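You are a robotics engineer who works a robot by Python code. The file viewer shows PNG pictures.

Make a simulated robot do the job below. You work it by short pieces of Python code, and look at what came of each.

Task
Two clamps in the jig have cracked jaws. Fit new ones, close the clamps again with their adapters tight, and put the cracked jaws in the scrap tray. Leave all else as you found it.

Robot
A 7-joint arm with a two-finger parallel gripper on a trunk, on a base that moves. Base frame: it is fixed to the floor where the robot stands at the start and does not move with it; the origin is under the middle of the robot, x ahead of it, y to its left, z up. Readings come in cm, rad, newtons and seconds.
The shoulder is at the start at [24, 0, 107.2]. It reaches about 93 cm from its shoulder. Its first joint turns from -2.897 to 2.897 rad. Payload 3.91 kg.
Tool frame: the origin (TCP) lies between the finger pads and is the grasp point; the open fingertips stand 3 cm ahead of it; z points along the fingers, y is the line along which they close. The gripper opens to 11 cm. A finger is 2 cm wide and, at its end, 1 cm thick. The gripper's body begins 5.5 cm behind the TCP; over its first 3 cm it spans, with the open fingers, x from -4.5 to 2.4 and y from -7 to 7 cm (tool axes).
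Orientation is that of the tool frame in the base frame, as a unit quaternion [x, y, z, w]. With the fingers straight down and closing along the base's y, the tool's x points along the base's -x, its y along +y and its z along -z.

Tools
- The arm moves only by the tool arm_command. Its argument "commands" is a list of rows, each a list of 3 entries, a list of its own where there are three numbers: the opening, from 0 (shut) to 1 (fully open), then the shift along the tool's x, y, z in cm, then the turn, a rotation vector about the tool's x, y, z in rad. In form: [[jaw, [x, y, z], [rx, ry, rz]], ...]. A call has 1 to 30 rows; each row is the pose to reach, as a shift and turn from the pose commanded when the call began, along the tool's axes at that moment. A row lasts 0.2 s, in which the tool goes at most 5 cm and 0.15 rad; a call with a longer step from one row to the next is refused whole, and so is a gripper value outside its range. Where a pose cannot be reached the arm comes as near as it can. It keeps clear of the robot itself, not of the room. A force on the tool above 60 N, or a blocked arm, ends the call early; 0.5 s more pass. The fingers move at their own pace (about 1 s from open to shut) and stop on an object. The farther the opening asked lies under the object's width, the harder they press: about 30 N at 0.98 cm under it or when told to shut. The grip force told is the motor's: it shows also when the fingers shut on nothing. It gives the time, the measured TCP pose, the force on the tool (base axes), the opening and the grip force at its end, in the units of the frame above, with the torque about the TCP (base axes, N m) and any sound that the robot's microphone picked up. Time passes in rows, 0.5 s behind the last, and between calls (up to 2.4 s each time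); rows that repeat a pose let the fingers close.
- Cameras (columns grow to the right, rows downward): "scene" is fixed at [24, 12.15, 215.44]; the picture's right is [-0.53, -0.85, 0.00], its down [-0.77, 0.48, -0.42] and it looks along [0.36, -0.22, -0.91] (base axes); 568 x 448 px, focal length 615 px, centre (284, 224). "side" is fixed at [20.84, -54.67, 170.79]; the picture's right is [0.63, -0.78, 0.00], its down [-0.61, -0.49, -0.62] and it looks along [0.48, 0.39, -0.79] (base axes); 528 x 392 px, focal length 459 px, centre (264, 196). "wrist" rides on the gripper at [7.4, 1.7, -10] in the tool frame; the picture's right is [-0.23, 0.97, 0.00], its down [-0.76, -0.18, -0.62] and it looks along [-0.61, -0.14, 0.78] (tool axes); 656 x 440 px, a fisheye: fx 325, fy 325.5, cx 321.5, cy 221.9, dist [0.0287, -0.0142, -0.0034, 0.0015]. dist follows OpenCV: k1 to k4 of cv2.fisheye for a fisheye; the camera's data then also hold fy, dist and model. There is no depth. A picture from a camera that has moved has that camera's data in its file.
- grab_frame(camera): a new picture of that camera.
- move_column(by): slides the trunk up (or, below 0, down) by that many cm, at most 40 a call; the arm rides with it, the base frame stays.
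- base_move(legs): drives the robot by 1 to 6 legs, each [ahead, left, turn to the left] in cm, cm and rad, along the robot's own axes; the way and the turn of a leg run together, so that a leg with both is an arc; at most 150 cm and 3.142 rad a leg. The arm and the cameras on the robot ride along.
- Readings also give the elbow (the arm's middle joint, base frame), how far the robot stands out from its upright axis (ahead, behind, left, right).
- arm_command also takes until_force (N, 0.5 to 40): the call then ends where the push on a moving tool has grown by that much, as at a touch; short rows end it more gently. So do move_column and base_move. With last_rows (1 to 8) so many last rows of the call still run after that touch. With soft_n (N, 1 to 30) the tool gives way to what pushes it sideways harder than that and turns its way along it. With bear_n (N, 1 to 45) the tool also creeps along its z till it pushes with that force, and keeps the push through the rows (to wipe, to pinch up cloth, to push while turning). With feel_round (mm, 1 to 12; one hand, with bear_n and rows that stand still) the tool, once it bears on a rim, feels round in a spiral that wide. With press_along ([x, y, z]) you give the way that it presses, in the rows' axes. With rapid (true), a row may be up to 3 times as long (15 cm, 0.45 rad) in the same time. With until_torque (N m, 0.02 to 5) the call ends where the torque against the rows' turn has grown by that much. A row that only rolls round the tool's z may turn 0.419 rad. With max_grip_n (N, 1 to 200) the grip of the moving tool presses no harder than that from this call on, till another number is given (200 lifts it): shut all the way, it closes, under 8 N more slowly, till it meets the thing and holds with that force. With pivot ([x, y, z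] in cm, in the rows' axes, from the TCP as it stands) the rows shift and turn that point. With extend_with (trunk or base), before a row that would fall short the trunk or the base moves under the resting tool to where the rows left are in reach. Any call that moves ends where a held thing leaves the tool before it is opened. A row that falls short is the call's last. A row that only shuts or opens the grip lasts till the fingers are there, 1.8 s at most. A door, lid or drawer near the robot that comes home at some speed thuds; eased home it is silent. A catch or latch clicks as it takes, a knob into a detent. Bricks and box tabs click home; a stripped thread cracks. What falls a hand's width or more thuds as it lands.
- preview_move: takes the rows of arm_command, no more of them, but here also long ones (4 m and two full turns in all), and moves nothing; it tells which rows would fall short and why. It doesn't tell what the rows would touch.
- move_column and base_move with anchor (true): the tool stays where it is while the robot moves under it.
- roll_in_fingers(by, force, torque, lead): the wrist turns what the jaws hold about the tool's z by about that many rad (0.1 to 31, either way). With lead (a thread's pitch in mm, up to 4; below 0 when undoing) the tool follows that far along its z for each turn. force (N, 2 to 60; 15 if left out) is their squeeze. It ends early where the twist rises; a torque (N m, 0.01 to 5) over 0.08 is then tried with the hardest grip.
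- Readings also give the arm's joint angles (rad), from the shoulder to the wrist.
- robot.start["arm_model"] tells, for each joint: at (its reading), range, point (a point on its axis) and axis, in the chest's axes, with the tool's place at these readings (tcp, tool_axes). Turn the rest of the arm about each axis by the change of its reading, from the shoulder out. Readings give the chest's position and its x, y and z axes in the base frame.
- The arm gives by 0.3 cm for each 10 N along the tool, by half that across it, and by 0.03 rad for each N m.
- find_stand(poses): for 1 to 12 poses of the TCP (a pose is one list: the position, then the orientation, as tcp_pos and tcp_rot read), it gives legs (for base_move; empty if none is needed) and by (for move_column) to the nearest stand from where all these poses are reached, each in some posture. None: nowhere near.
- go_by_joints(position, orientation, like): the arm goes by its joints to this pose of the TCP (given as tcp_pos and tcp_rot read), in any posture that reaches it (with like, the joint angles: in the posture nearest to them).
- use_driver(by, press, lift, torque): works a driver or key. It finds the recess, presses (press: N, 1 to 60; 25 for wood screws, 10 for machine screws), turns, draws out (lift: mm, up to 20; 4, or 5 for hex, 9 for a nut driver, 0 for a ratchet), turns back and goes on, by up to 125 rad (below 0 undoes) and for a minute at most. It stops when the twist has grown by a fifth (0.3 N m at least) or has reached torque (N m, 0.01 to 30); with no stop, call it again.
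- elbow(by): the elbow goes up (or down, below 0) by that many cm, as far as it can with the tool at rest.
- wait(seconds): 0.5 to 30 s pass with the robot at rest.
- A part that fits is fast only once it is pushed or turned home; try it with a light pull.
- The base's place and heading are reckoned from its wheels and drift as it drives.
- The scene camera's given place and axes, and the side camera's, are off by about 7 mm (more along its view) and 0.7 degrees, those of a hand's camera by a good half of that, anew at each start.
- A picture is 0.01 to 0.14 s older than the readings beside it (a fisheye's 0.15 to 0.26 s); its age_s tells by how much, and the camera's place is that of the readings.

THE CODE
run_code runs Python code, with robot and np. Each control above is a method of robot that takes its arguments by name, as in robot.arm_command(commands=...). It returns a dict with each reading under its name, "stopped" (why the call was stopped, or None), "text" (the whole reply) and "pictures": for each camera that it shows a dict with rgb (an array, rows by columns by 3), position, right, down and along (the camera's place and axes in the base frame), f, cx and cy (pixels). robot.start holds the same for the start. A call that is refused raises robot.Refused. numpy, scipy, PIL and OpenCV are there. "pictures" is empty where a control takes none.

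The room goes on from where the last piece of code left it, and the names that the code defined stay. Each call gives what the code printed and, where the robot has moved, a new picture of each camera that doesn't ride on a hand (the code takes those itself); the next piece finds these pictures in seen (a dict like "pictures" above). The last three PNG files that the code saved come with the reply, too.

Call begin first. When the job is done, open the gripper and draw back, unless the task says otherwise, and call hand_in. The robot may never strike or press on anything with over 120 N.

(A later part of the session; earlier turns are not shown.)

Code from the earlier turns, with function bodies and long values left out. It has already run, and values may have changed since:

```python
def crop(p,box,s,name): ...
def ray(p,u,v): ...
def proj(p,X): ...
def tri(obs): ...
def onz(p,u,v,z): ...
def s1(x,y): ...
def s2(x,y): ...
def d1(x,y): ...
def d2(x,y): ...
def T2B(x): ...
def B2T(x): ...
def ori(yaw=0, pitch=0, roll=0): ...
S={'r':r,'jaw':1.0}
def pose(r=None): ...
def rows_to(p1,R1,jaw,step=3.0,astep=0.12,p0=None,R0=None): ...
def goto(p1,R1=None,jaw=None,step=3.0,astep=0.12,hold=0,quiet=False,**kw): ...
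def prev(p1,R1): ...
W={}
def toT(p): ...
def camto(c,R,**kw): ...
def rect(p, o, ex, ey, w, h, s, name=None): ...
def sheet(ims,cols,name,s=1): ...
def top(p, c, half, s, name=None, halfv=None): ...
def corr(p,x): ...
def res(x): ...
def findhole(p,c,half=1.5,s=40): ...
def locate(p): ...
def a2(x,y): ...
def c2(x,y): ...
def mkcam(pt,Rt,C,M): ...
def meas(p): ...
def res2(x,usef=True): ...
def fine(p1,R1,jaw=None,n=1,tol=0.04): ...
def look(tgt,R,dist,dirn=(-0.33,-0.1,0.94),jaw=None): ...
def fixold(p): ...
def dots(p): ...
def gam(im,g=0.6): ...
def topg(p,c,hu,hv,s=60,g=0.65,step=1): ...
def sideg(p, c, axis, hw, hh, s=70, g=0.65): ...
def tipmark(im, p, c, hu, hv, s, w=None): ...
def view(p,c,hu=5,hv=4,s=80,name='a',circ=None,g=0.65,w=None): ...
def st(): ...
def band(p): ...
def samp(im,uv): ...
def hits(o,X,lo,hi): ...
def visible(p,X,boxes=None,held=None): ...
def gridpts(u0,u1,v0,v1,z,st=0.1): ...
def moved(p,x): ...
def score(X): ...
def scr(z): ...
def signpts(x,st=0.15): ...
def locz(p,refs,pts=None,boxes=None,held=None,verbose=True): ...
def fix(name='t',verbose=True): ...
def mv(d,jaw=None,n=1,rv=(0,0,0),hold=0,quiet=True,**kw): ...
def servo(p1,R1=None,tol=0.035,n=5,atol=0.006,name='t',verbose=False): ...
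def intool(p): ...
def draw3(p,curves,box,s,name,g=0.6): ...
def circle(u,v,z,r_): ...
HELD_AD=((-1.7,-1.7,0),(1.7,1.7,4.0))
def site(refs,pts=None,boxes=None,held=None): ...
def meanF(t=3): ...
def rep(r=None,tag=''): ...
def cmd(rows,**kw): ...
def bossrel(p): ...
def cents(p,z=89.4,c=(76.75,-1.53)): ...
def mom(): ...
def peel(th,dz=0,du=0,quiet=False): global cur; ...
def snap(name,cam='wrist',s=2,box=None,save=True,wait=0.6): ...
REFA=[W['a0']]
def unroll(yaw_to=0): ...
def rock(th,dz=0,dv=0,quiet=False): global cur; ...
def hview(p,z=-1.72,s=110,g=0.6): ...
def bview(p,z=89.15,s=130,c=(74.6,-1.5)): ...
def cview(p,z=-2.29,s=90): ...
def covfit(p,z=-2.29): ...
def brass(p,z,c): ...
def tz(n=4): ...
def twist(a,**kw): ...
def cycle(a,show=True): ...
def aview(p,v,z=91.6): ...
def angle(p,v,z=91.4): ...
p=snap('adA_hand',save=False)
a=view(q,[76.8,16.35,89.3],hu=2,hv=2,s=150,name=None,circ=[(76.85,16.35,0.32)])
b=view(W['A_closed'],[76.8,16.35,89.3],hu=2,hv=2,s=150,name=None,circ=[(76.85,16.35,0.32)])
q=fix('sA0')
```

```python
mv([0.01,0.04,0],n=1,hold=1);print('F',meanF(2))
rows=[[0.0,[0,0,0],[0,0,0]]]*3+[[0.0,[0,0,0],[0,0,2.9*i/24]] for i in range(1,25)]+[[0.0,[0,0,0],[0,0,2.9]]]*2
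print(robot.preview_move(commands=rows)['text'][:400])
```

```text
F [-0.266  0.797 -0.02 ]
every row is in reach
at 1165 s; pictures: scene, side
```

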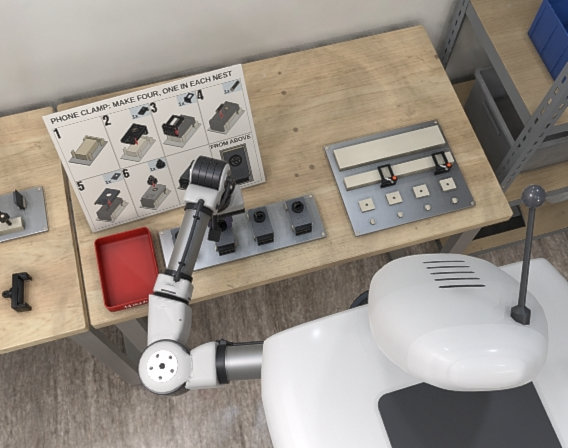

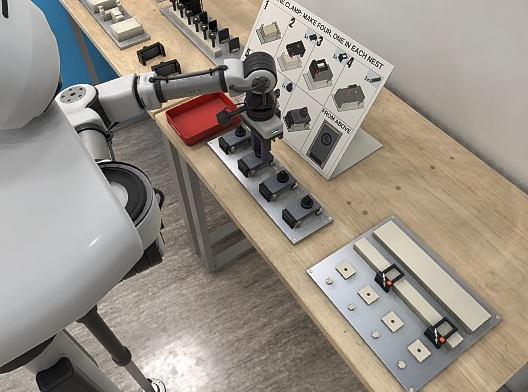

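```python
cmd(rows,bear_n=4,until_torque=0.25);rep();print(S['r']['text'])
print('F',meanF(2))
```

```text
p [76.66 16.32 92.74] rv [ 0.002  0.006 -2.905] Fm [-0.5 -0.4  3.8] T [ 0.02 -0.02  0.07] w 2.67 gf 23.3  
time: 1170.9
tcp_pos: [78.07, -6.95, 92.74]
tcp_rot: [1.0, -0.031, 0.001, -0.002]
contact_force: [0.1, -0.9, 5.1]
mean force: [-0.63, -0.23, 3.85]
torque: [0.01, -0.02, 0.07]
grip_width: 2.67
gripper_force: 23.3
joint angles: [-1.482, 1.445, 1.477, 2.04, -1.496, -1.712, 2.375]
elbow: [51.34, 17.01, 108.27]
joints allow a turn about the tool's z of: [0.524, -5.411]
trunk travel left (down, up): [-64.1, 4.1]
robot x, y, heading: [12.16, -8.71, -0.279]
stands out: [73.1, 34.0, 42.3, 34.0]
chest position: [25.55, -12.51, 112.65]
chest axes: [[0.9613, -0.2755, 0.0003], [0.2755, 0.9613, 0.0001], [-0.0004, 0.0, 1.0]]
F [-0.268 -0.762  5.05 ]
at 1173 s; pictures: scene, side
```

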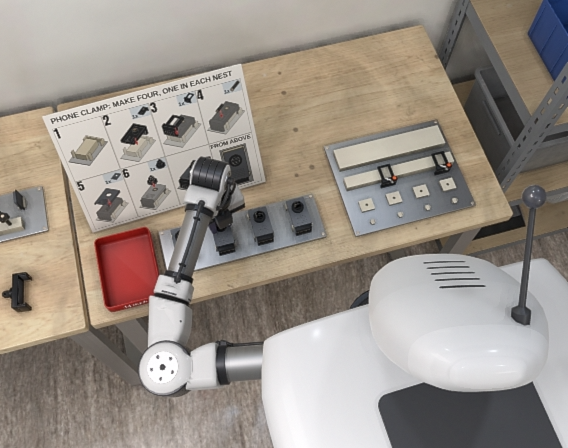

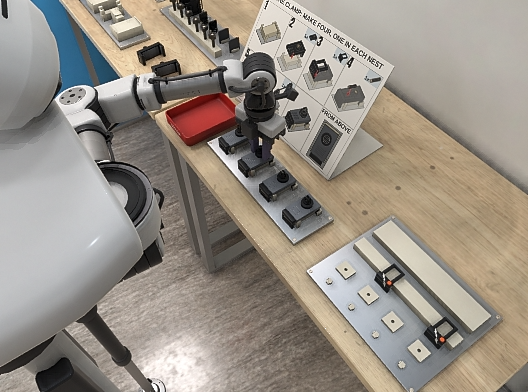

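```python
mv([0,0,0.14],n=1,hold=1);print('F',meanF(1.5))
cmd([[0.34,[0,0,0],[0,0,0]]]*3);rep()
unroll(0);rep()
q=servo([76.85,16.36,92.8],name='sA1',tol=0.04)
a=draw3(q,[circle(76.85,16.36,89.63,1.35),circle(76.85,16.36,90.33,1.35)],(270,130,370,230),7,None)
b=draw3(W['sB1'],[circle(76.82,-1.55,89.73,1.35),circle(76.82,-1.55,90.43,1.35)],(270,130,370,230),7,None)
sheet([a,b],2,'a');print(S['r']['elbow'])
```

```text
F [-0.015  0.016 -0.01 ]
 p [76.68 16.32 92.76] rv [-0.001  0.009 -2.903] Fm [-0.2  0.2 -0. ] T [-0.02 -0.02  0.  ] w 3.76 gf 0.1  
 p [76.68 16.28 92.69] rv [ 0.001  0.006 -0.001] F [ 0.3 -0.3  0.3] T [ 0.04 -0.05  0.01] w 3.76 gf 0.0  
servo 5 [76.892 16.36  92.761] [-0.003  0.005  0.   ] cc 0.97
[51.57, 16.79, 108.12]
at 1185 s; pictures: scene, side, a.png
```

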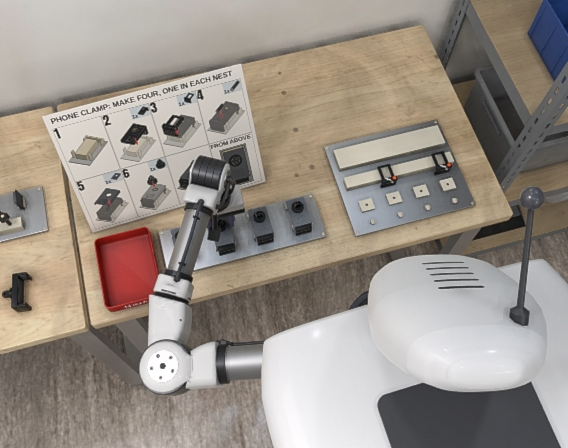

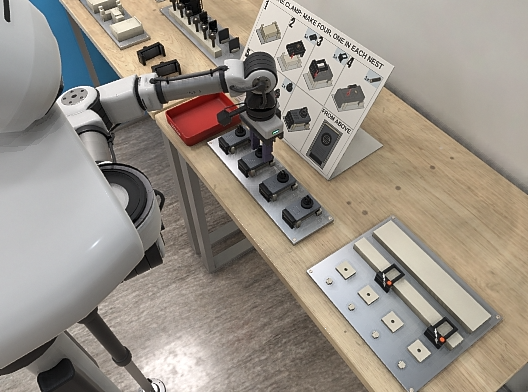

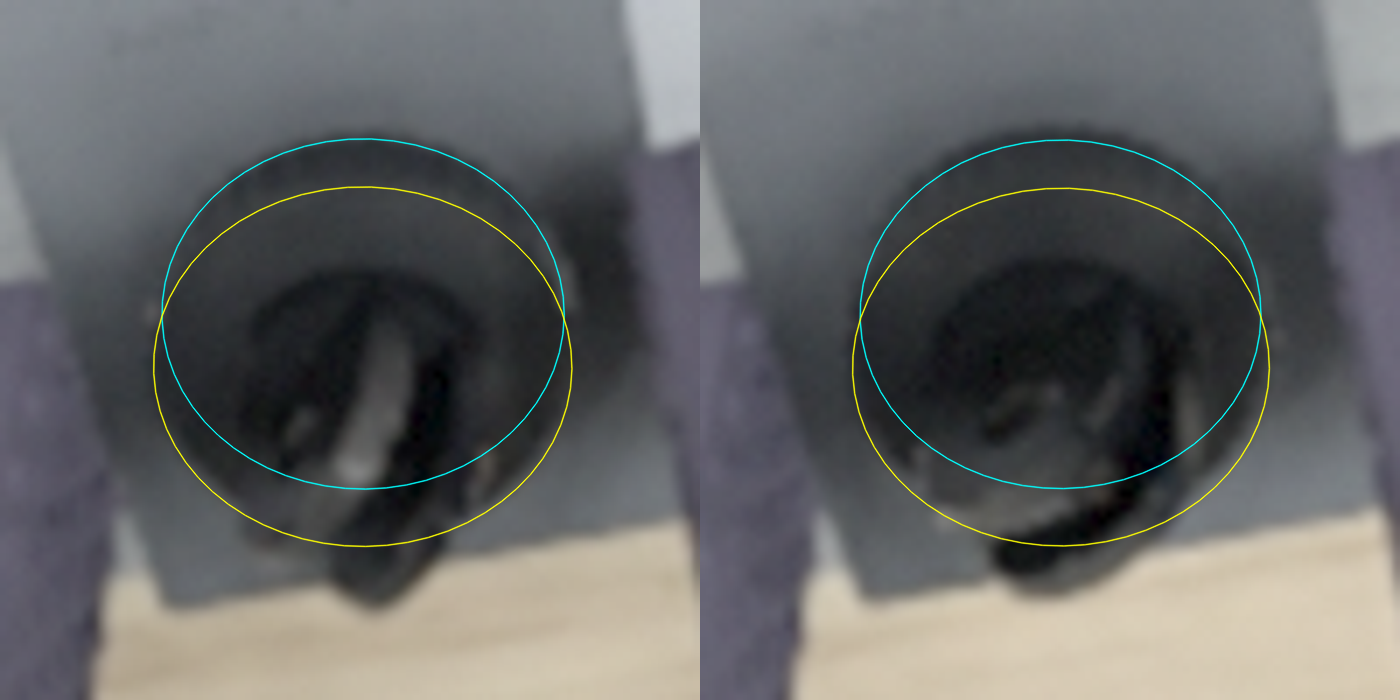

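```python
mv([-0.03,0,0.1],n=1,hold=1)
q=fix('sA2')
cmd([[0.0,[0,0,0],[0,0,0]]]*3,max_grip_n=15);rep();print('F',meanF(2))
mv([0,0,0.1],n=2,hold=1);print('F up',meanF(2))
q=fix('t')
mv([0,0,-0.1],n=2,hold=1);print('F back',meanF(2))
q=fix('t')
```

```text
loc [76.799 16.387 92.859] [-0.003  0.006  0.   ] d [-0.019  0.095  0.035] n 25000 cc 0.97
 p [76.8  16.28 92.79] rv [-0.001  0.006  0.001] Fm [-0.1  0.1 -0. ] T [ 0.02 -0.02 -0.01] w 2.68 gf 14.1  
F [-0.099  0.116 -0.01 ]
F up [ 0.019  0.006 -0.08 ]
loc [76.797 16.384 92.979] [-0.003  0.005  0.   ] d [0.02  0.034 0.027] n 25000 cc 0.97
F back [-0.049 -0.046  0.06 ]
loc [76.794 16.385 92.902] [-0.003  0.005  0.   ] d [0.045 0.076 0.056] n 25000 cc 0.97
at 1196 s; pictures: scene, side
```

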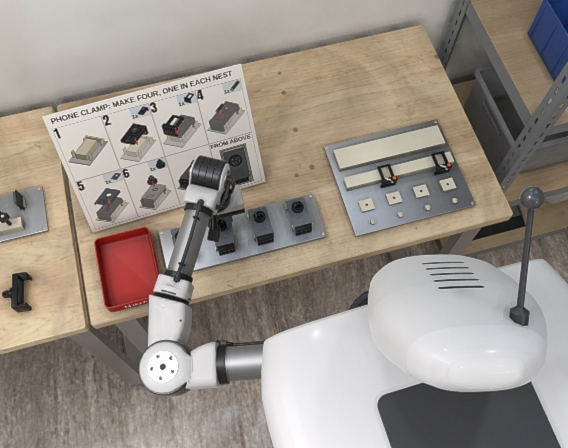

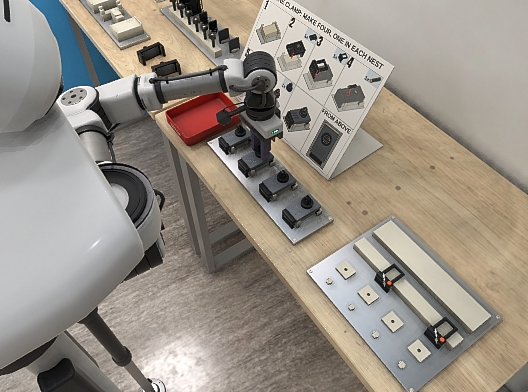

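```python
mv([0.03,-0.02,-0.04],n=1,hold=1)
cmd(rows,bear_n=4,until_torque=0.25);rep()
print('F',meanF(2))
mv([0,0,0.13],n=1,hold=1);print('F',meanF(1.5))
cmd([[0.34,[0,0,0],[0,0,0]]]*3);rep()
unroll(0);rep()
q=fix('sA3')
a=draw3(q,[circle(76.85,16.36,89.57,1.35),circle(76.85,16.36,90.27,1.35)],(270,130,370,230),7,None)
b=draw3(W['sA1'],[circle(76.85,16.36,89.57,1.35),circle(76.85,16.36,90.27,1.35)],(270,130,370,230),7,None)
sheet([a,b],2,'a');print(S['r']['elbow'])
```

```text
p [76.79 16.46 92.75] rv [ 0.002  0.009 -2.897] Fm [ 0.2 -0.2  3.4] T [-0.09  0.01  0.03] w 2.68 gf 14.3  
F [0.045 0.16  4.98 ]
F [0.201 0.229 2.99 ]
 p [76.68 16.44 92.72] rv [ 0.002  0.009 -2.897] Fm [0.2 0.  1. ] T [ 0.01 -0.01 -0.01] w 3.79 gf 0.0  
 p [76.64 16.46 92.76] rv [ 0.003  0.005 -0.003] F [ 0.7  0.3 -0.5] T [-0.01 -0.03  0.  ] w 3.79 gf 0.0  
loc [76.79  16.393 92.734] [-0.002  0.006 -0.001] d [ 0.095 -0.064 -0.054] n 25000 cc 0.96
[51.48, 17.01, 107.66]
at 1211 s; pictures: scene, side, a.png
```

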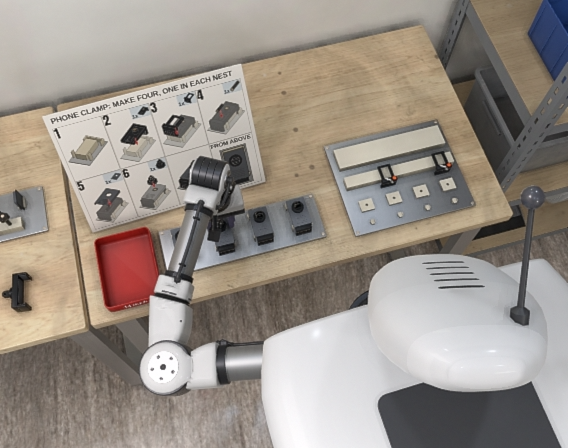

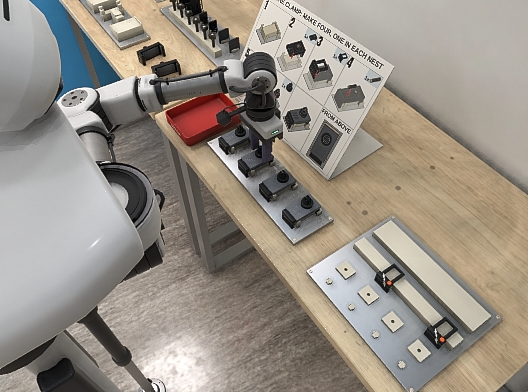

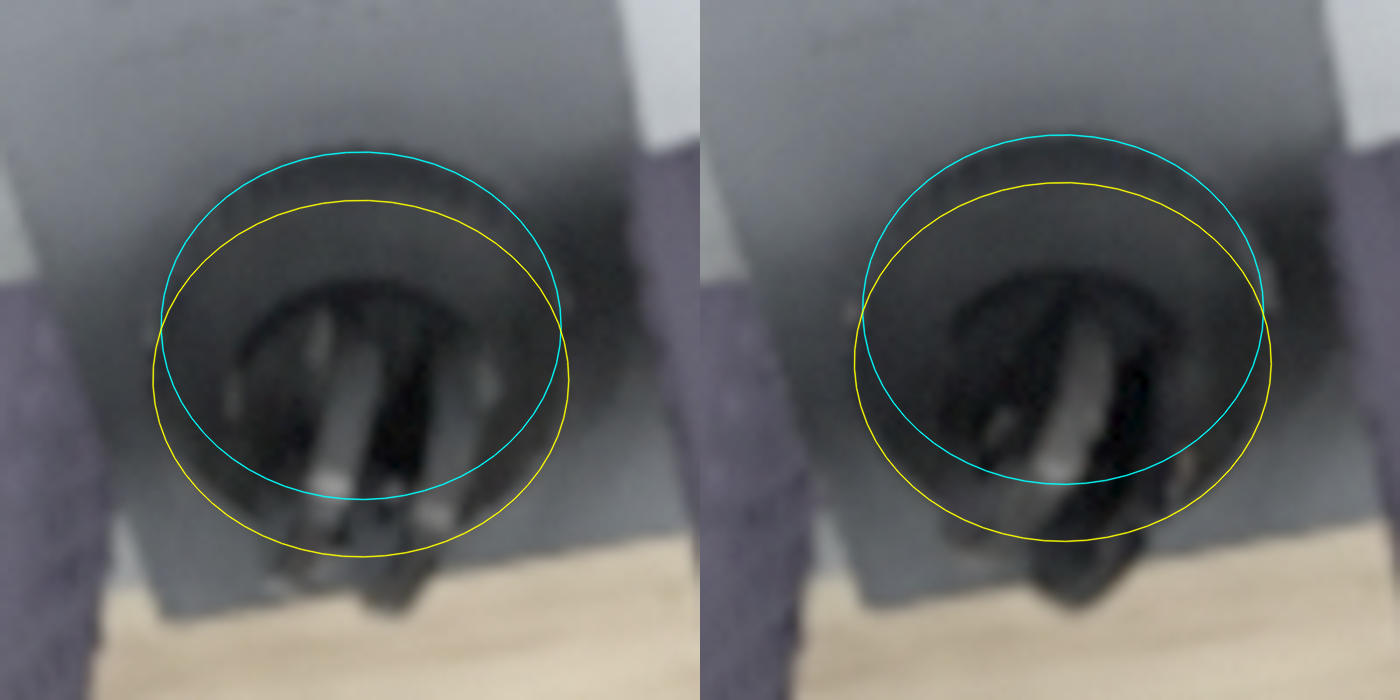

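```python
mv([0.06,-0.04,0.12],n=1,hold=1,rv=[0.002,-0.004,0])
q=fix('t')
r=robot.roll_in_fingers(by=9.0,force=15,lead=1.27);S['r']=r;S['jaw']=r['grip_width']/11
print(r['text']);rep()
```

```text
loc [76.883 16.368 92.839] [-0.002  0.006 -0.002] d [ 0.142 -0.037 -0.022] n 25000 cc 0.97
time: 1240.5
tcp_pos: [78.13, -6.92, 92.7]
tcp_rot: [0.998, 0.062, -0.002, -0.006]
contact_force: [-0.4, -0.5, -0.1]
mean force: [-0.12, 0.29, -0.13]
torque: [0.0, 0.0, 0.01]
grip_width: 4.17
gripper_force: 0.1
joint angles: [-1.435, 1.234, 1.326, 2.033, -1.358, -1.943, 2.22]
elbow: [52.0, 14.86, 101.07]
trunk travel left (down, up): [-63.9, 4.3]
robot x, y, heading: [12.16, -8.71, -0.279]
stands out: [73.0, 34.0, 41.0, 34.0]
chest position: [25.44, -12.3, 112.34]
chest axes: [[0.9613, -0.2755, 0.0], [0.2755, 0.9613, 0.0], [0.0, 0.0, 1.0]]
fingers rolled: 9.006
strokes: 4
 p [76.71 16.36 92.7 ] rv [-0.008  0.016 -2.719] Fm [-0.2  0.2 -0.1] T [0.   0.   0.01] w 4.17 gf 0.1  ['fingers rolled: 9.006', 'strokes: 4']
at 1241 s; pictures: scene, side
```

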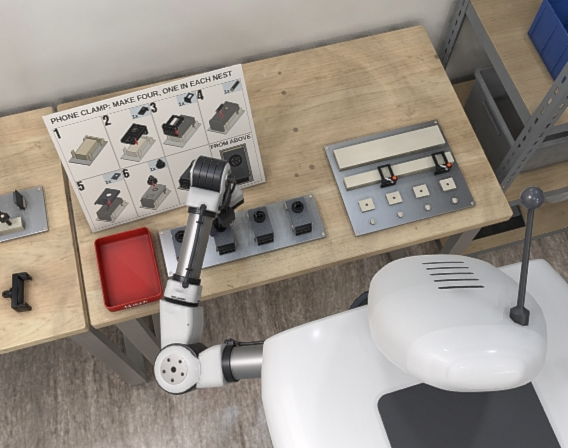

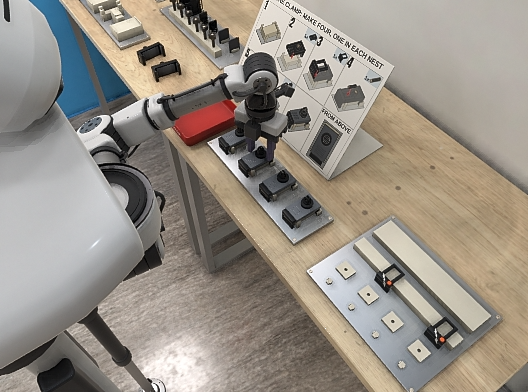

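```python
mv([0,0,0.5],n=1)
S['r']=robot.elbow(by=9);rep()
unroll(0)
q=servo([76.85,16.36,92.68],name='sA4',tol=0.045,atol=0.004)
a=draw3(q,[circle(76.85,16.36,89.39,1.35),circle(76.85,16.36,90.09,1.35)],(270,130,370,230),7,None)
b=draw3(W['sB7'],[circle(76.82,-1.55,89.41,1.35),circle(76.82,-1.55,90.11,1.35)],(270,130,370,230),7,None)
sheet([a,b],2,'a');print(S['r']['elbow'])
```

```text
p [76.92 16.4  93.19] rv [-0.011  0.015 -2.719] F [0.4 0.5 0.8] T [-0.   -0.02 -0.02] w 4.17 gf 0.0  
servo 3 [76.809 16.368 92.658] [0.003 0.    0.001] cc 0.96
[51.43, 16.86, 109.66]
at 1249 s; pictures: scene, side, a.png
```

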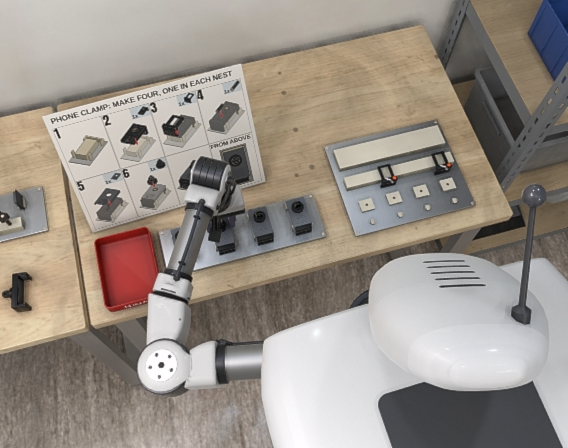

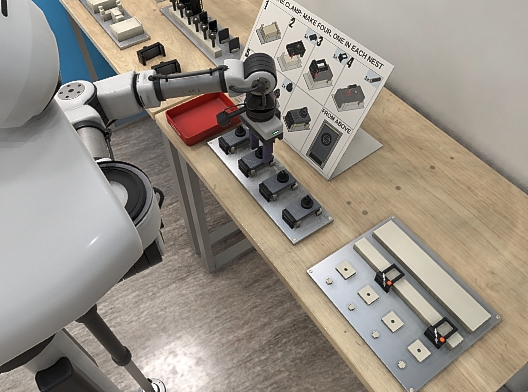

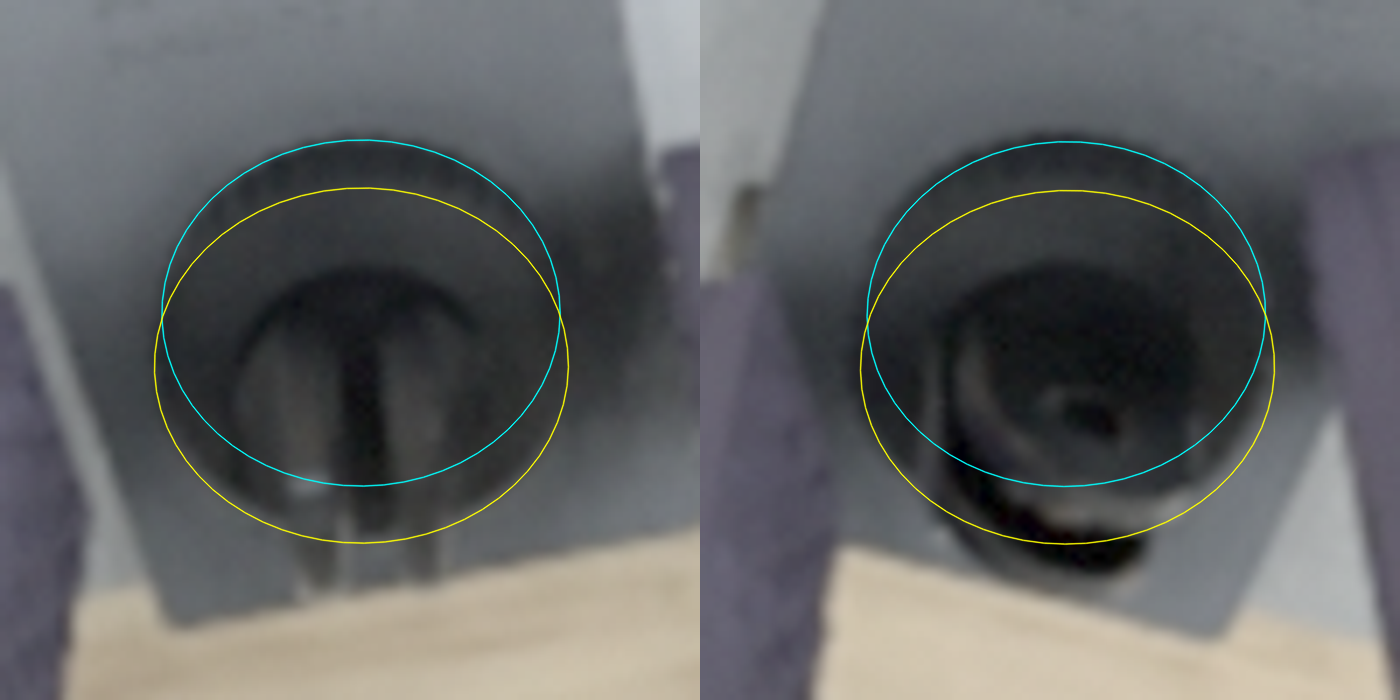

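```python
mv([0.02,0,0],jaw=0.33,n=1,hold=1)
unroll(1.3)
cmd([[0.0,[0,0,0],[0,0,0]]]*3,max_grip_n=25);rep();print('Tz',tz())
for a in (0.4,0.3,0.3):
    twist(a);rep();print('Tz',tz())
p=snap('t',save=False);crop(p,(220,80,420,260),5,'a.png')
```

```text
p [76.81 16.41 92.73] rv [ 0.007 -0.005  1.3  ] Fm [ 0.  -0.1 -0.2] T [-0.02 -0.04  0.01] w 2.65 gf 23.6  
Tz 0.0075
 p [76.8  16.41 92.72] rv [ 0.003 -0.006  0.902] Fm [-0.4  0.6  0.5] T [-0.01  0.03 -0.01] w 2.65 gf 23.8  
Tz 0.0225
 p [76.79 16.41 92.71] rv [ 0.001 -0.004  0.596] Fm [ 0.2  0.3 -0.1] T [-0.02 -0.01 -0.01] w 2.65 gf 23.6  
Tz 0.0
 p [76.82 16.4  92.71] rv [ 0.002 -0.002  0.302] Fm [-1.2  1.3  2. ] T [ 0.02 -0.01  0.02] w 2.65 gf 23.2  
Tz 0.035
at 1264 s; pictures: scene, side, a.png
```

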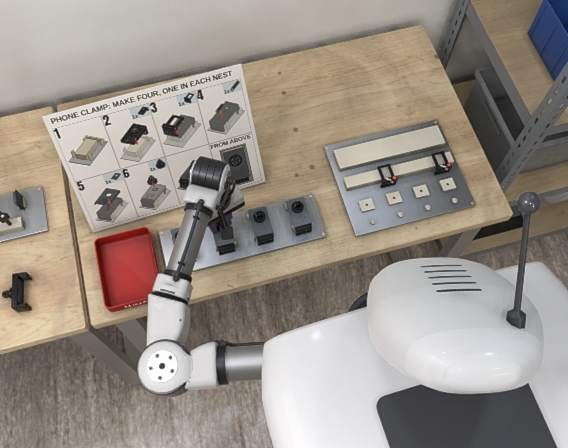

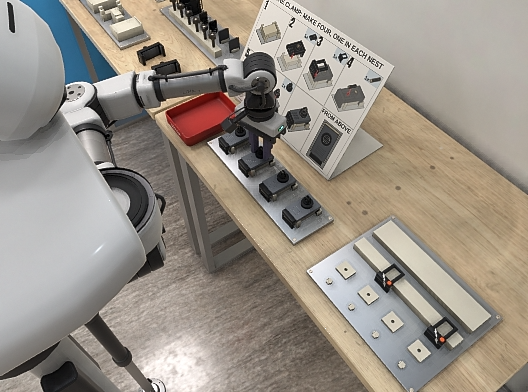

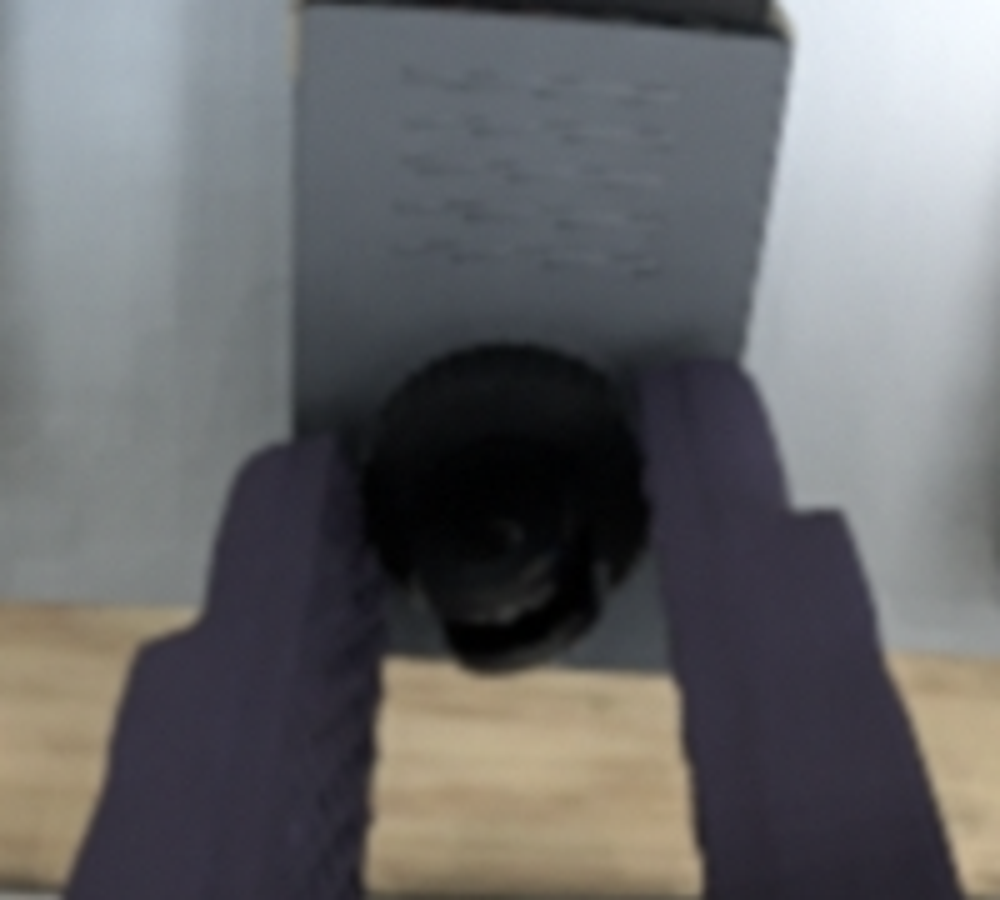

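```python
for a in (0.3,0.3,0.4):
    twist(a);rep();t=tz();print('Tz',t)
    if t>0.1:break
```

```text
p [76.79 16.42 92.69] rv [-0.001 -0.006  0.001] Fm [-0.5  0.5  2.4] T [-0.01  0.03  0.  ] w 2.65 gf 24.0  
Tz 0.0075
 p [76.8  16.39 92.71] rv [ 0.007 -0.003 -0.298] Fm [-0.3 -0.2  0. ] T [0.01 0.02 0.  ] w 2.65 gf 23.8  
Tz -0.009999999999999998
 p [76.81 16.37 92.69] rv [ 0.008  0.001 -0.7  ] Fm [-1.7  1.9  2.6] T [0.04 0.02 0.  ] w 2.65 gf 23.8  
Tz 0.010000000000000002
at 1273 s; pictures: scene, side
```

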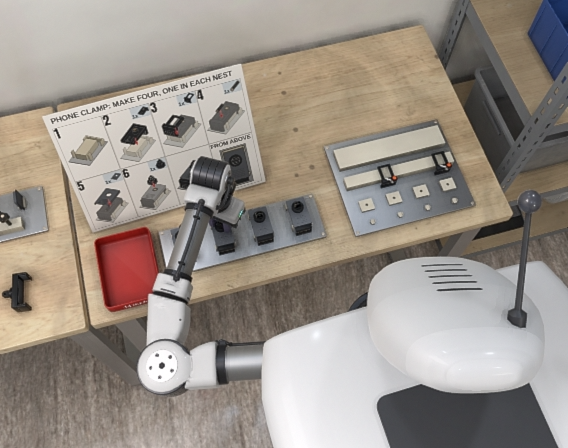

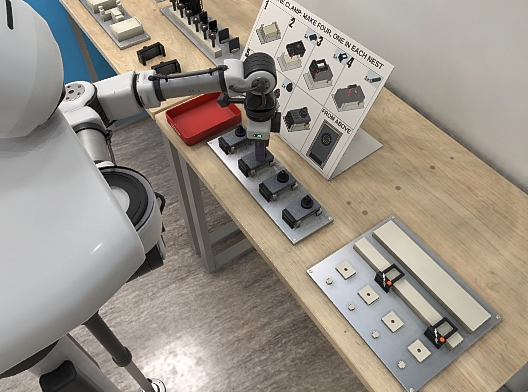

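```python
cmd([[0.33,[0,0,0],[0,0,0]]]*2);rep()
unroll(0)
q=servo([76.83,16.38,92.62],name='t',tol=0.045,atol=0.004,n=3)
unroll(1.2)
cmd([[0.0,[0,0,0],[0,0,0]]]*3,max_grip_n=25);rep()
for a in (0.6,0.6):
    twist(a);rep();t=tz();print('Tz',t)
cmd([[0.33,[0,0,0],[0,0,0]]]*2);rep()
q=fix('sA5')
a=draw3(q,[circle(76.85,16.36,89.32,1.35),circle(76.85,16.36,90.02,1.35)],(270,130,370,230),7,None)
b=draw3(W['sA4'],[circle(76.85,16.36,89.39,1.35),circle(76.85,16.36,90.09,1.35)],(270,130,370,230),7,None)
sheet([a,b],2,'a');print(S['r']['elbow'])
```

```text
p [76.72 16.34 92.58] rv [ 0.008  0.001 -0.703] Fm [-0.5  0.8  1. ] T [ 0.   -0.01  0.  ] w 3.62 gf 0.0  
servo 1 [76.856 16.36  92.632] [ 0.001  0.001 -0.002] cc 0.96
 p [76.78 16.44 92.7 ] rv [ 0.009 -0.003  1.205] Fm [-0.1  0.1 -0.2] T [ 0.01 -0.04 -0.02] w 2.64 gf 23.1  
 p [76.68 16.44 92.68] rv [ 0.006 -0.009  0.6  ] Fm [ 0.5 -0.3 -0.1] T [ 0.01 -0.01  0.01] w 2.64 gf 23.4  
Tz 0.005000000000000001
 p [76.87 16.38 92.76] rv [ 0.004 -0.001  0.001] Fm [-0.1 -0.3 -0.1] T [-0.02 -0.04  0.  ] w 2.64 gf 23.7  
Tz 0.005
 p [76.87 16.39 92.76] rv [ 0.002 -0.002  0.001] Fm [ 0.2 -0.1 -0.2] T [ 0.02 -0.01 -0.02] w 3.64 gf 0.2  
loc [76.878 16.439 92.655] [-0.002 -0.001  0.003] d [ 0.038  0.016 -0.068] n 25000 cc 0.96
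[51.43, 17.07, 108.93]
at 1289 s; pictures: scene, side, a.png
```

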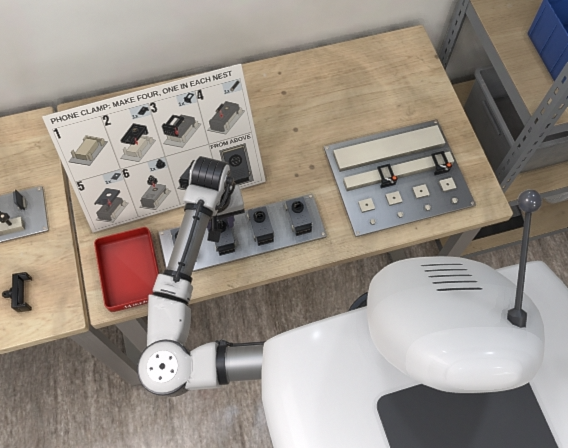

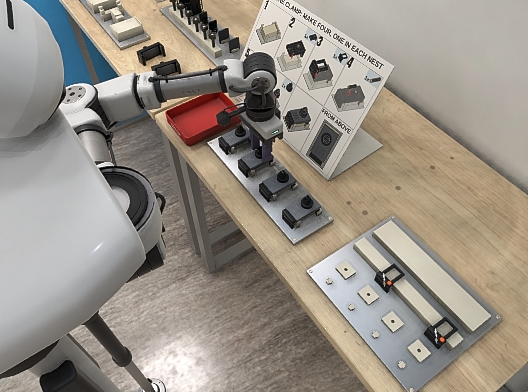

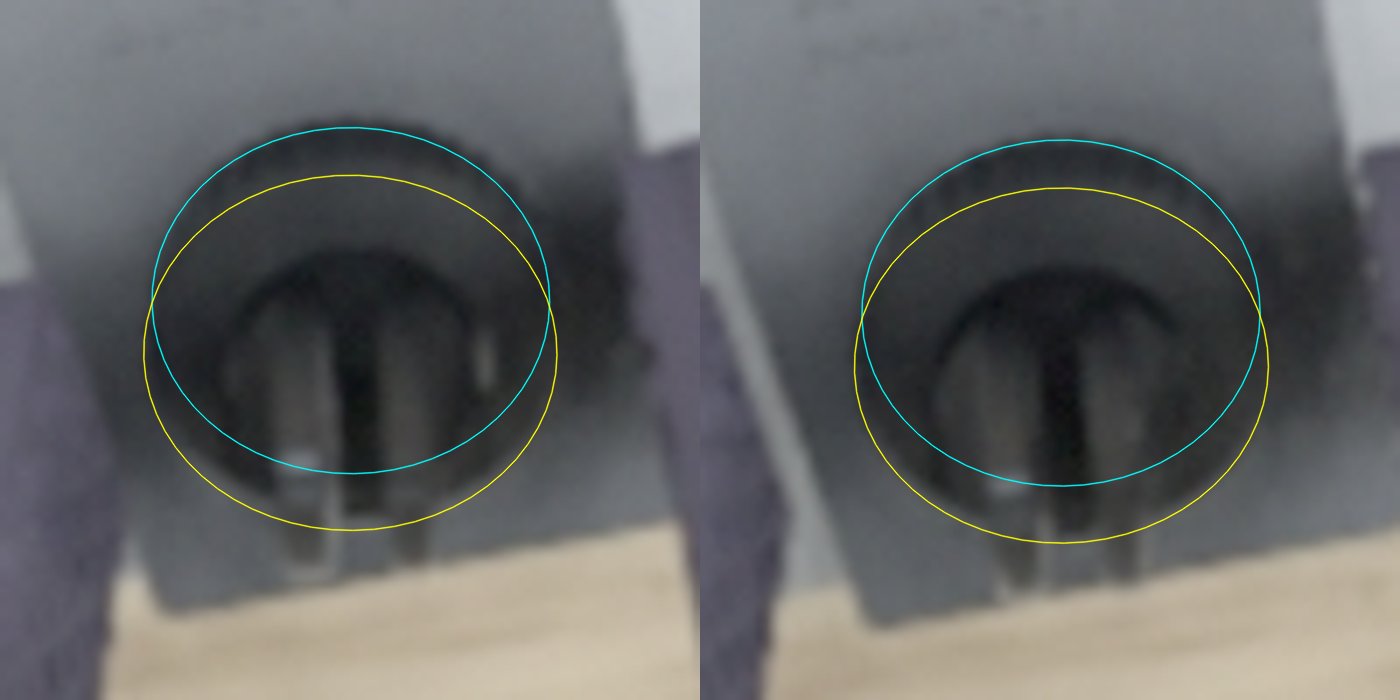

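```python
mv([-0.04,-0.06,-0.07],n=1,hold=1)
unroll(1.28)
cmd([[0.0,[0,0,0],[0,0,0]]]*3,max_grip_n=200);rep();print('Tz',tz())
for a in (0.4,0.3,0.25,0.15):
    twist(a);rep();t=tz();print('Tz',t)
    if t>0.17:break
```

```text
p [76.82 16.34 92.55] rv [ 0.003 -0.004  1.284] Fm [-0.   0.2  0. ] T [0.01 0.   0.03] w 2.63 gf 29.8  
Tz 0.0075
 p [76.72 16.32 92.58] rv [ 0.005 -0.003  0.883] Fm [-0.2 -0.3 -0.1] T [-0.02  0.02  0.08] w 2.63 gf 29.5  
Tz 0.05499999999999999
 p [76.71 16.32 92.58] rv [ 0.003 -0.008  0.587] Fm [-0.  -0.8  0.2] T [0.   0.02 0.09] w 2.63 gf 29.9  
Tz 0.05500000000000001
 p [76.71 16.32 92.57] rv [ 0.003 -0.006  0.334] Fm [ 0.2 -0.2 -0. ] T [0.04 0.   0.2 ] w 2.63 gf 29.6  
Tz 0.10500000000000001
 p [76.72 16.33 92.57] rv [ 0.004 -0.001  0.188] Fm [-0.2 -0.2 -0.3] T [ 0.   -0.01  0.17] w 2.67 gf 30.2  
Tz 0.10250000000000001
at 1306 s; pictures: scene, side
```

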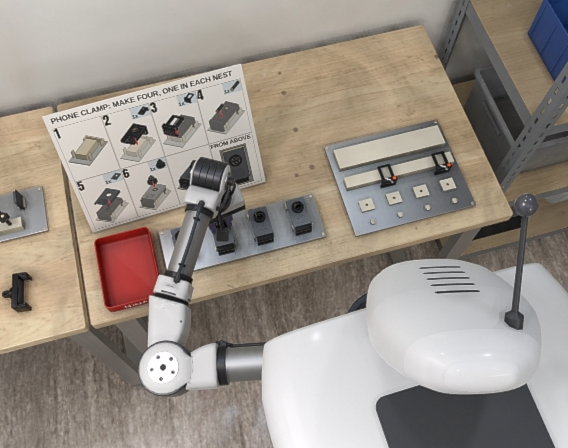

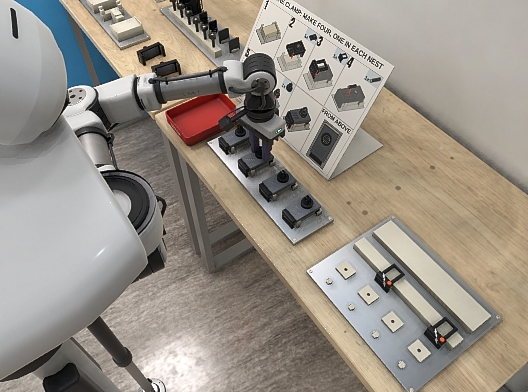

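```python
twist(0.15);rep()
r=cmd([[0.33,[0,0,0],[0,0,0]]]*2);rep()
S['r']=robot.wait(seconds=1.5);rep()
mv([0,0,3.4],n=3,jaw=0.5)
mv([0,0,0],n=4,jaw=0.7)
goto([82,16.36-1.65,95.6],ori(),hold=1)
p=snap('topA1',save=False)
print(angle(p,16.36,91.3),angle(W['top3'],7.38))
sheet([aview(p,16.36,91.5),aview(W['top3'],7.38)],2,'a');crop(p,(0,0,656,440),1.6,'b.png')
```

```text
p [76.71 16.33 92.57] rv [ 0.003 -0.004  0.038] Fm [ 0.5 -0.5  0.2] T [0.02 0.03 0.17] w 2.67 gf 30.1  
  >> ['heard: pop'] 1307.8
 p [76.71 16.33 92.57] rv [ 0.004 -0.001  0.034] Fm [0.2 0.1 0.3] T [ 0.   -0.01 -0.04] w 3.63 gf 0.1  ['heard: pop']
 p [76.71 16.33 92.57] rv [ 0.004 -0.001  0.034] Fm [ 0.1 -0.   0. ] T [-0.04  0.02  0.01] w 3.63 gf 0.1  
 p [81.75 14.66 95.58] rv [ 0.004  0.003 -0.001] F [-0.1  0.5 -1. ] T [ 0.03 -0.   -0.01] w 7.73 gf 0.0  
(np.float64(-0.192), np.float64(0.009), np.float64(-0.2)) (np.float64(-0.005), np.float64(-0.002), np.float64(-0.003))
at 1313 s; pictures: scene, side, a.png, b.png
```

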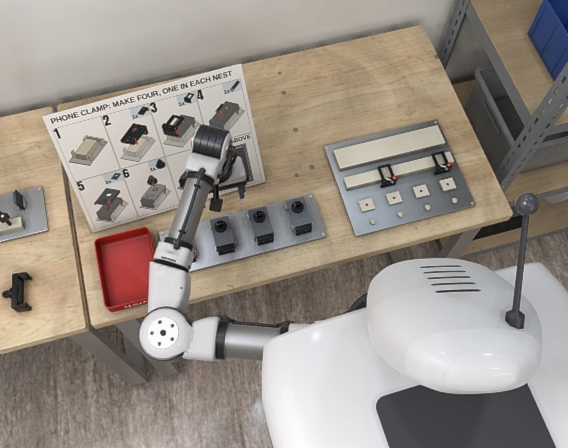

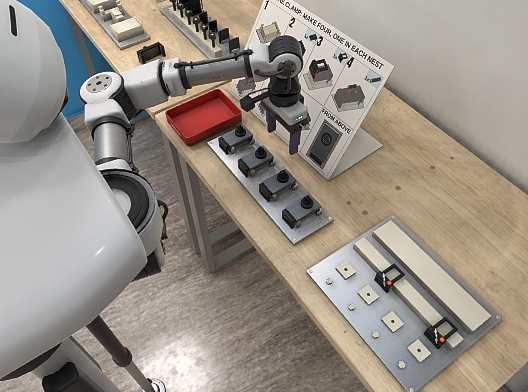

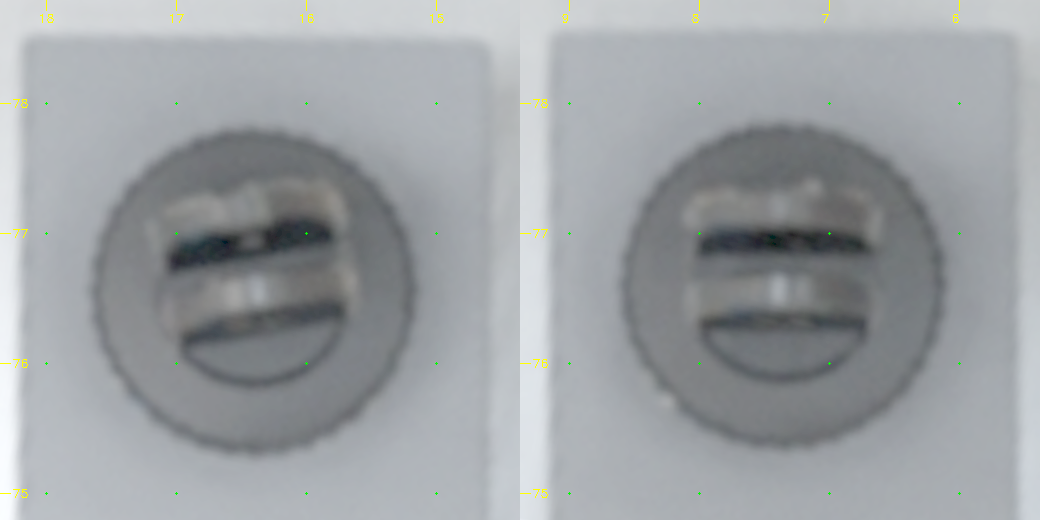

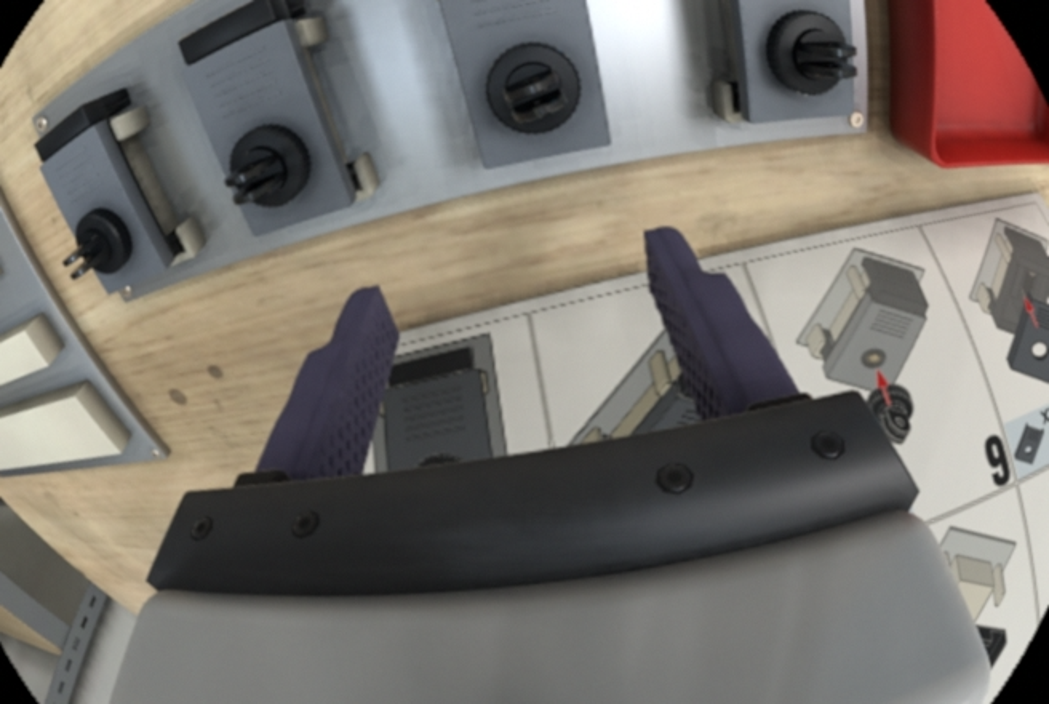

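```python
goto([76.8,16.35,96],ori(),jaw=0.5,quiet=True)
mv([0,0,-2.2],n=3,jaw=0.33)
q=servo([76.84,16.37,93.6],name='t',tol=0.05,atol=0.004,n=2)
mv([0,0,-0.9],n=3)
q=servo([76.84,16.37,92.6],name='sA6',tol=0.04,atol=0.004,n=4)
unroll(0.2)
cycle(0.0)
cycle(0.0)
```

```text
servo 1 [76.825 16.378 93.603] [ 0.    -0.001 -0.002] cc 0.98
servo 3 [76.805 16.331 92.569] [-0.002 -0.001 -0.002] cc 0.96
  >> ['heard: snap'] 1323.1
  >> ['heard: pop'] 1324.6
turn 0.00 yaw 0.202 Tz 0.02 snap True pop True
  >> ['heard: snap'] 1327.1
  >> ['heard: pop'] 1328.8
turn 0.00 yaw 0.202 Tz -0.04 snap True pop True
at 1330 s; pictures: scene, side
```

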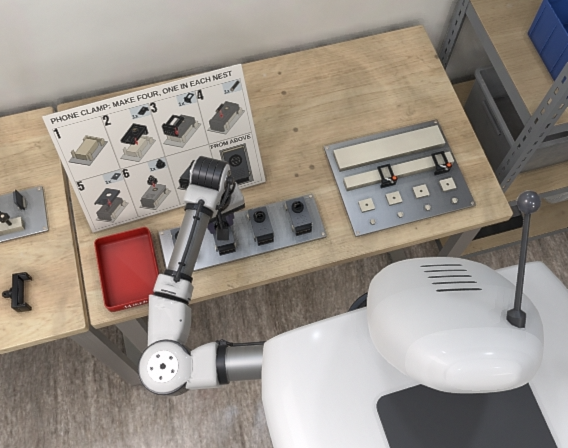

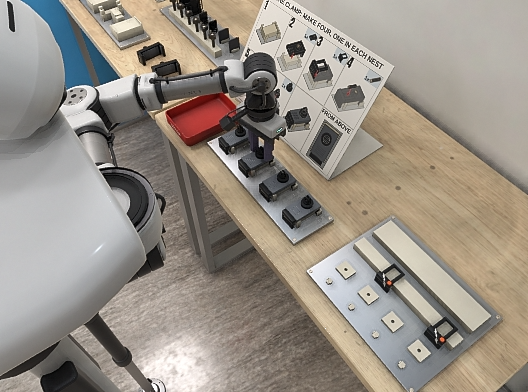

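```python
import types
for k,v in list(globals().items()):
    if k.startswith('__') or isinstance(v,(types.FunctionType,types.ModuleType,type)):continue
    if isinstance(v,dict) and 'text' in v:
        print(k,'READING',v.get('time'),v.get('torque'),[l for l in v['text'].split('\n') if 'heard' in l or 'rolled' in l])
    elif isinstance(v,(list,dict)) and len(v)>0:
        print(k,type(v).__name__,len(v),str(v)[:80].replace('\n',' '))
print(S.keys())
```

```text
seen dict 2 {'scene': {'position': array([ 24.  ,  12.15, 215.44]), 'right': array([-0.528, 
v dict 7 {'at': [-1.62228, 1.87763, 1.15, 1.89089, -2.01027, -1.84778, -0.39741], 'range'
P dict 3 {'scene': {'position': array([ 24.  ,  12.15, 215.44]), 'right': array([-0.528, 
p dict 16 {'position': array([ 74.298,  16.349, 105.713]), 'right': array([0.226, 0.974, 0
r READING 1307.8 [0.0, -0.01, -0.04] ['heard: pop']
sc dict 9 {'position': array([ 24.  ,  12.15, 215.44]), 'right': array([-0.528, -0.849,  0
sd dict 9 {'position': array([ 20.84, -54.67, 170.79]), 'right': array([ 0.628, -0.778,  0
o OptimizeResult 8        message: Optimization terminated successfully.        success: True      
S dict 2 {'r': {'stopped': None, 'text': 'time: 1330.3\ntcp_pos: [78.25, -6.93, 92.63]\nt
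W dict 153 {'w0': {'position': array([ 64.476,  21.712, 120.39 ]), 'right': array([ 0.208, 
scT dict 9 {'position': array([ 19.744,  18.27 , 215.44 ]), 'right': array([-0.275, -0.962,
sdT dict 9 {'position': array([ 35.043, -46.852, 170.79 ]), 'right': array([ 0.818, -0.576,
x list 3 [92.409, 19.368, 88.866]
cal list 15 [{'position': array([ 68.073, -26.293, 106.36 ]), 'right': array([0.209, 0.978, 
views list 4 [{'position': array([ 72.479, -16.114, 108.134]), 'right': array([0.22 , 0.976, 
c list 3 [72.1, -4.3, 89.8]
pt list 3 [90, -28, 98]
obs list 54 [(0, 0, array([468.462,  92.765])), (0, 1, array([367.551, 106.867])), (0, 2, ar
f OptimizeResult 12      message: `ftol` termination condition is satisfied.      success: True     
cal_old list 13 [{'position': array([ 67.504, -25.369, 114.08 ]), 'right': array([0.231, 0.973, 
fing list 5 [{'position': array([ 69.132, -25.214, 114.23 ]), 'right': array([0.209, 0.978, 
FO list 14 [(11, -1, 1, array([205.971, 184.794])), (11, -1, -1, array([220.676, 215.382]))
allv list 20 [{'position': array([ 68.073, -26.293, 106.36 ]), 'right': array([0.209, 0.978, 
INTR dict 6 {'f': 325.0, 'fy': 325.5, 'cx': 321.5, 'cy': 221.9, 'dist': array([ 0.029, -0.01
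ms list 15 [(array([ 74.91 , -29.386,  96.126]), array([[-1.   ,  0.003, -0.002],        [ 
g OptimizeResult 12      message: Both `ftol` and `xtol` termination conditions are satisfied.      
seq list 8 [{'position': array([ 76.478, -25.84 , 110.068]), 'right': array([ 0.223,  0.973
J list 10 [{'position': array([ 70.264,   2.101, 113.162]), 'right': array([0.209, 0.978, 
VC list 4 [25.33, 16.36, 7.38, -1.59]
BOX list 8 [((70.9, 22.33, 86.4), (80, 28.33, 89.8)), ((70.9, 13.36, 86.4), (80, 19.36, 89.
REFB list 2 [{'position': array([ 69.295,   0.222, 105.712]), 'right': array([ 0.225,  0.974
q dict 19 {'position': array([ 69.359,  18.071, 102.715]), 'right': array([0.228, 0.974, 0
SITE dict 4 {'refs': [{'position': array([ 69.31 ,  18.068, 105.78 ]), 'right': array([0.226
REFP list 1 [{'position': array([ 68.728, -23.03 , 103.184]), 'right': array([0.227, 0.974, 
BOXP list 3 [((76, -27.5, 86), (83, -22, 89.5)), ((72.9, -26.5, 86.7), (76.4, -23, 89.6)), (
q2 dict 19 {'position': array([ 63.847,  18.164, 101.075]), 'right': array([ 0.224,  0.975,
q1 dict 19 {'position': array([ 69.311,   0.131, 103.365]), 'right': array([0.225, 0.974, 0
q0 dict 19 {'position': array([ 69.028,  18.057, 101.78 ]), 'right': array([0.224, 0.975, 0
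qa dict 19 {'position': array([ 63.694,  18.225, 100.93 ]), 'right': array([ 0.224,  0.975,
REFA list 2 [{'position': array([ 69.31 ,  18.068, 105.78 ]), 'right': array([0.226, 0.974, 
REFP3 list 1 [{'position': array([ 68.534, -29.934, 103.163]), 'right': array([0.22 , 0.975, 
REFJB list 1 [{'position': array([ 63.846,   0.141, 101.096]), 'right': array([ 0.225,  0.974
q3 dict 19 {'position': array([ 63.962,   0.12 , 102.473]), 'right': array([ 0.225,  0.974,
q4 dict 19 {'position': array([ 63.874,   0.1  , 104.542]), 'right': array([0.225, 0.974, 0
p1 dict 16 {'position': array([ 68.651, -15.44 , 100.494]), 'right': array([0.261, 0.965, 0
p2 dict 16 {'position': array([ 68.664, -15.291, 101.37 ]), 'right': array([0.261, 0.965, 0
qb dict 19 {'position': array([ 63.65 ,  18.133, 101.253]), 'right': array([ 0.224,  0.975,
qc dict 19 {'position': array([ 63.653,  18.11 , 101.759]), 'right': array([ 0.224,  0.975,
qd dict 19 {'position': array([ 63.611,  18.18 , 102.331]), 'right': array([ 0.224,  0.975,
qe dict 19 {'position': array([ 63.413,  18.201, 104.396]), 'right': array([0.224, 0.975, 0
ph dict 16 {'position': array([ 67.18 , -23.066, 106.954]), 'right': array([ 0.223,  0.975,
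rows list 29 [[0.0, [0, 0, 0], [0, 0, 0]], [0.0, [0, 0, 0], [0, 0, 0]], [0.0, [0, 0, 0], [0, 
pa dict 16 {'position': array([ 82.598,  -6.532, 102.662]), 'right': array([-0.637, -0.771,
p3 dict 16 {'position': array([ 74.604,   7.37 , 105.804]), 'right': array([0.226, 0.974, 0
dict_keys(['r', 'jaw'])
at 1330 s; pictures: none, as the robot has not moved
```

```python
for i in range(6):
    if not cycle(-0.07):break
```

```text
  >> ['heard: snap'] 1331.3
  >> ['heard: pop'] 1333.1
turn -0.07 yaw 0.271 Tz -0.15 snap True pop True
  >> ['heard: snap'] 1335.6
  >> ['heard: pop'] 1337.0
turn -0.07 yaw 0.340 Tz -0.16 snap True pop True
  >> ['heard: snap'] 1339.5
turn -0.07 yaw 0.415 Tz -0.20 snap True pop False
at 1343 s; pictures: scene, side
```

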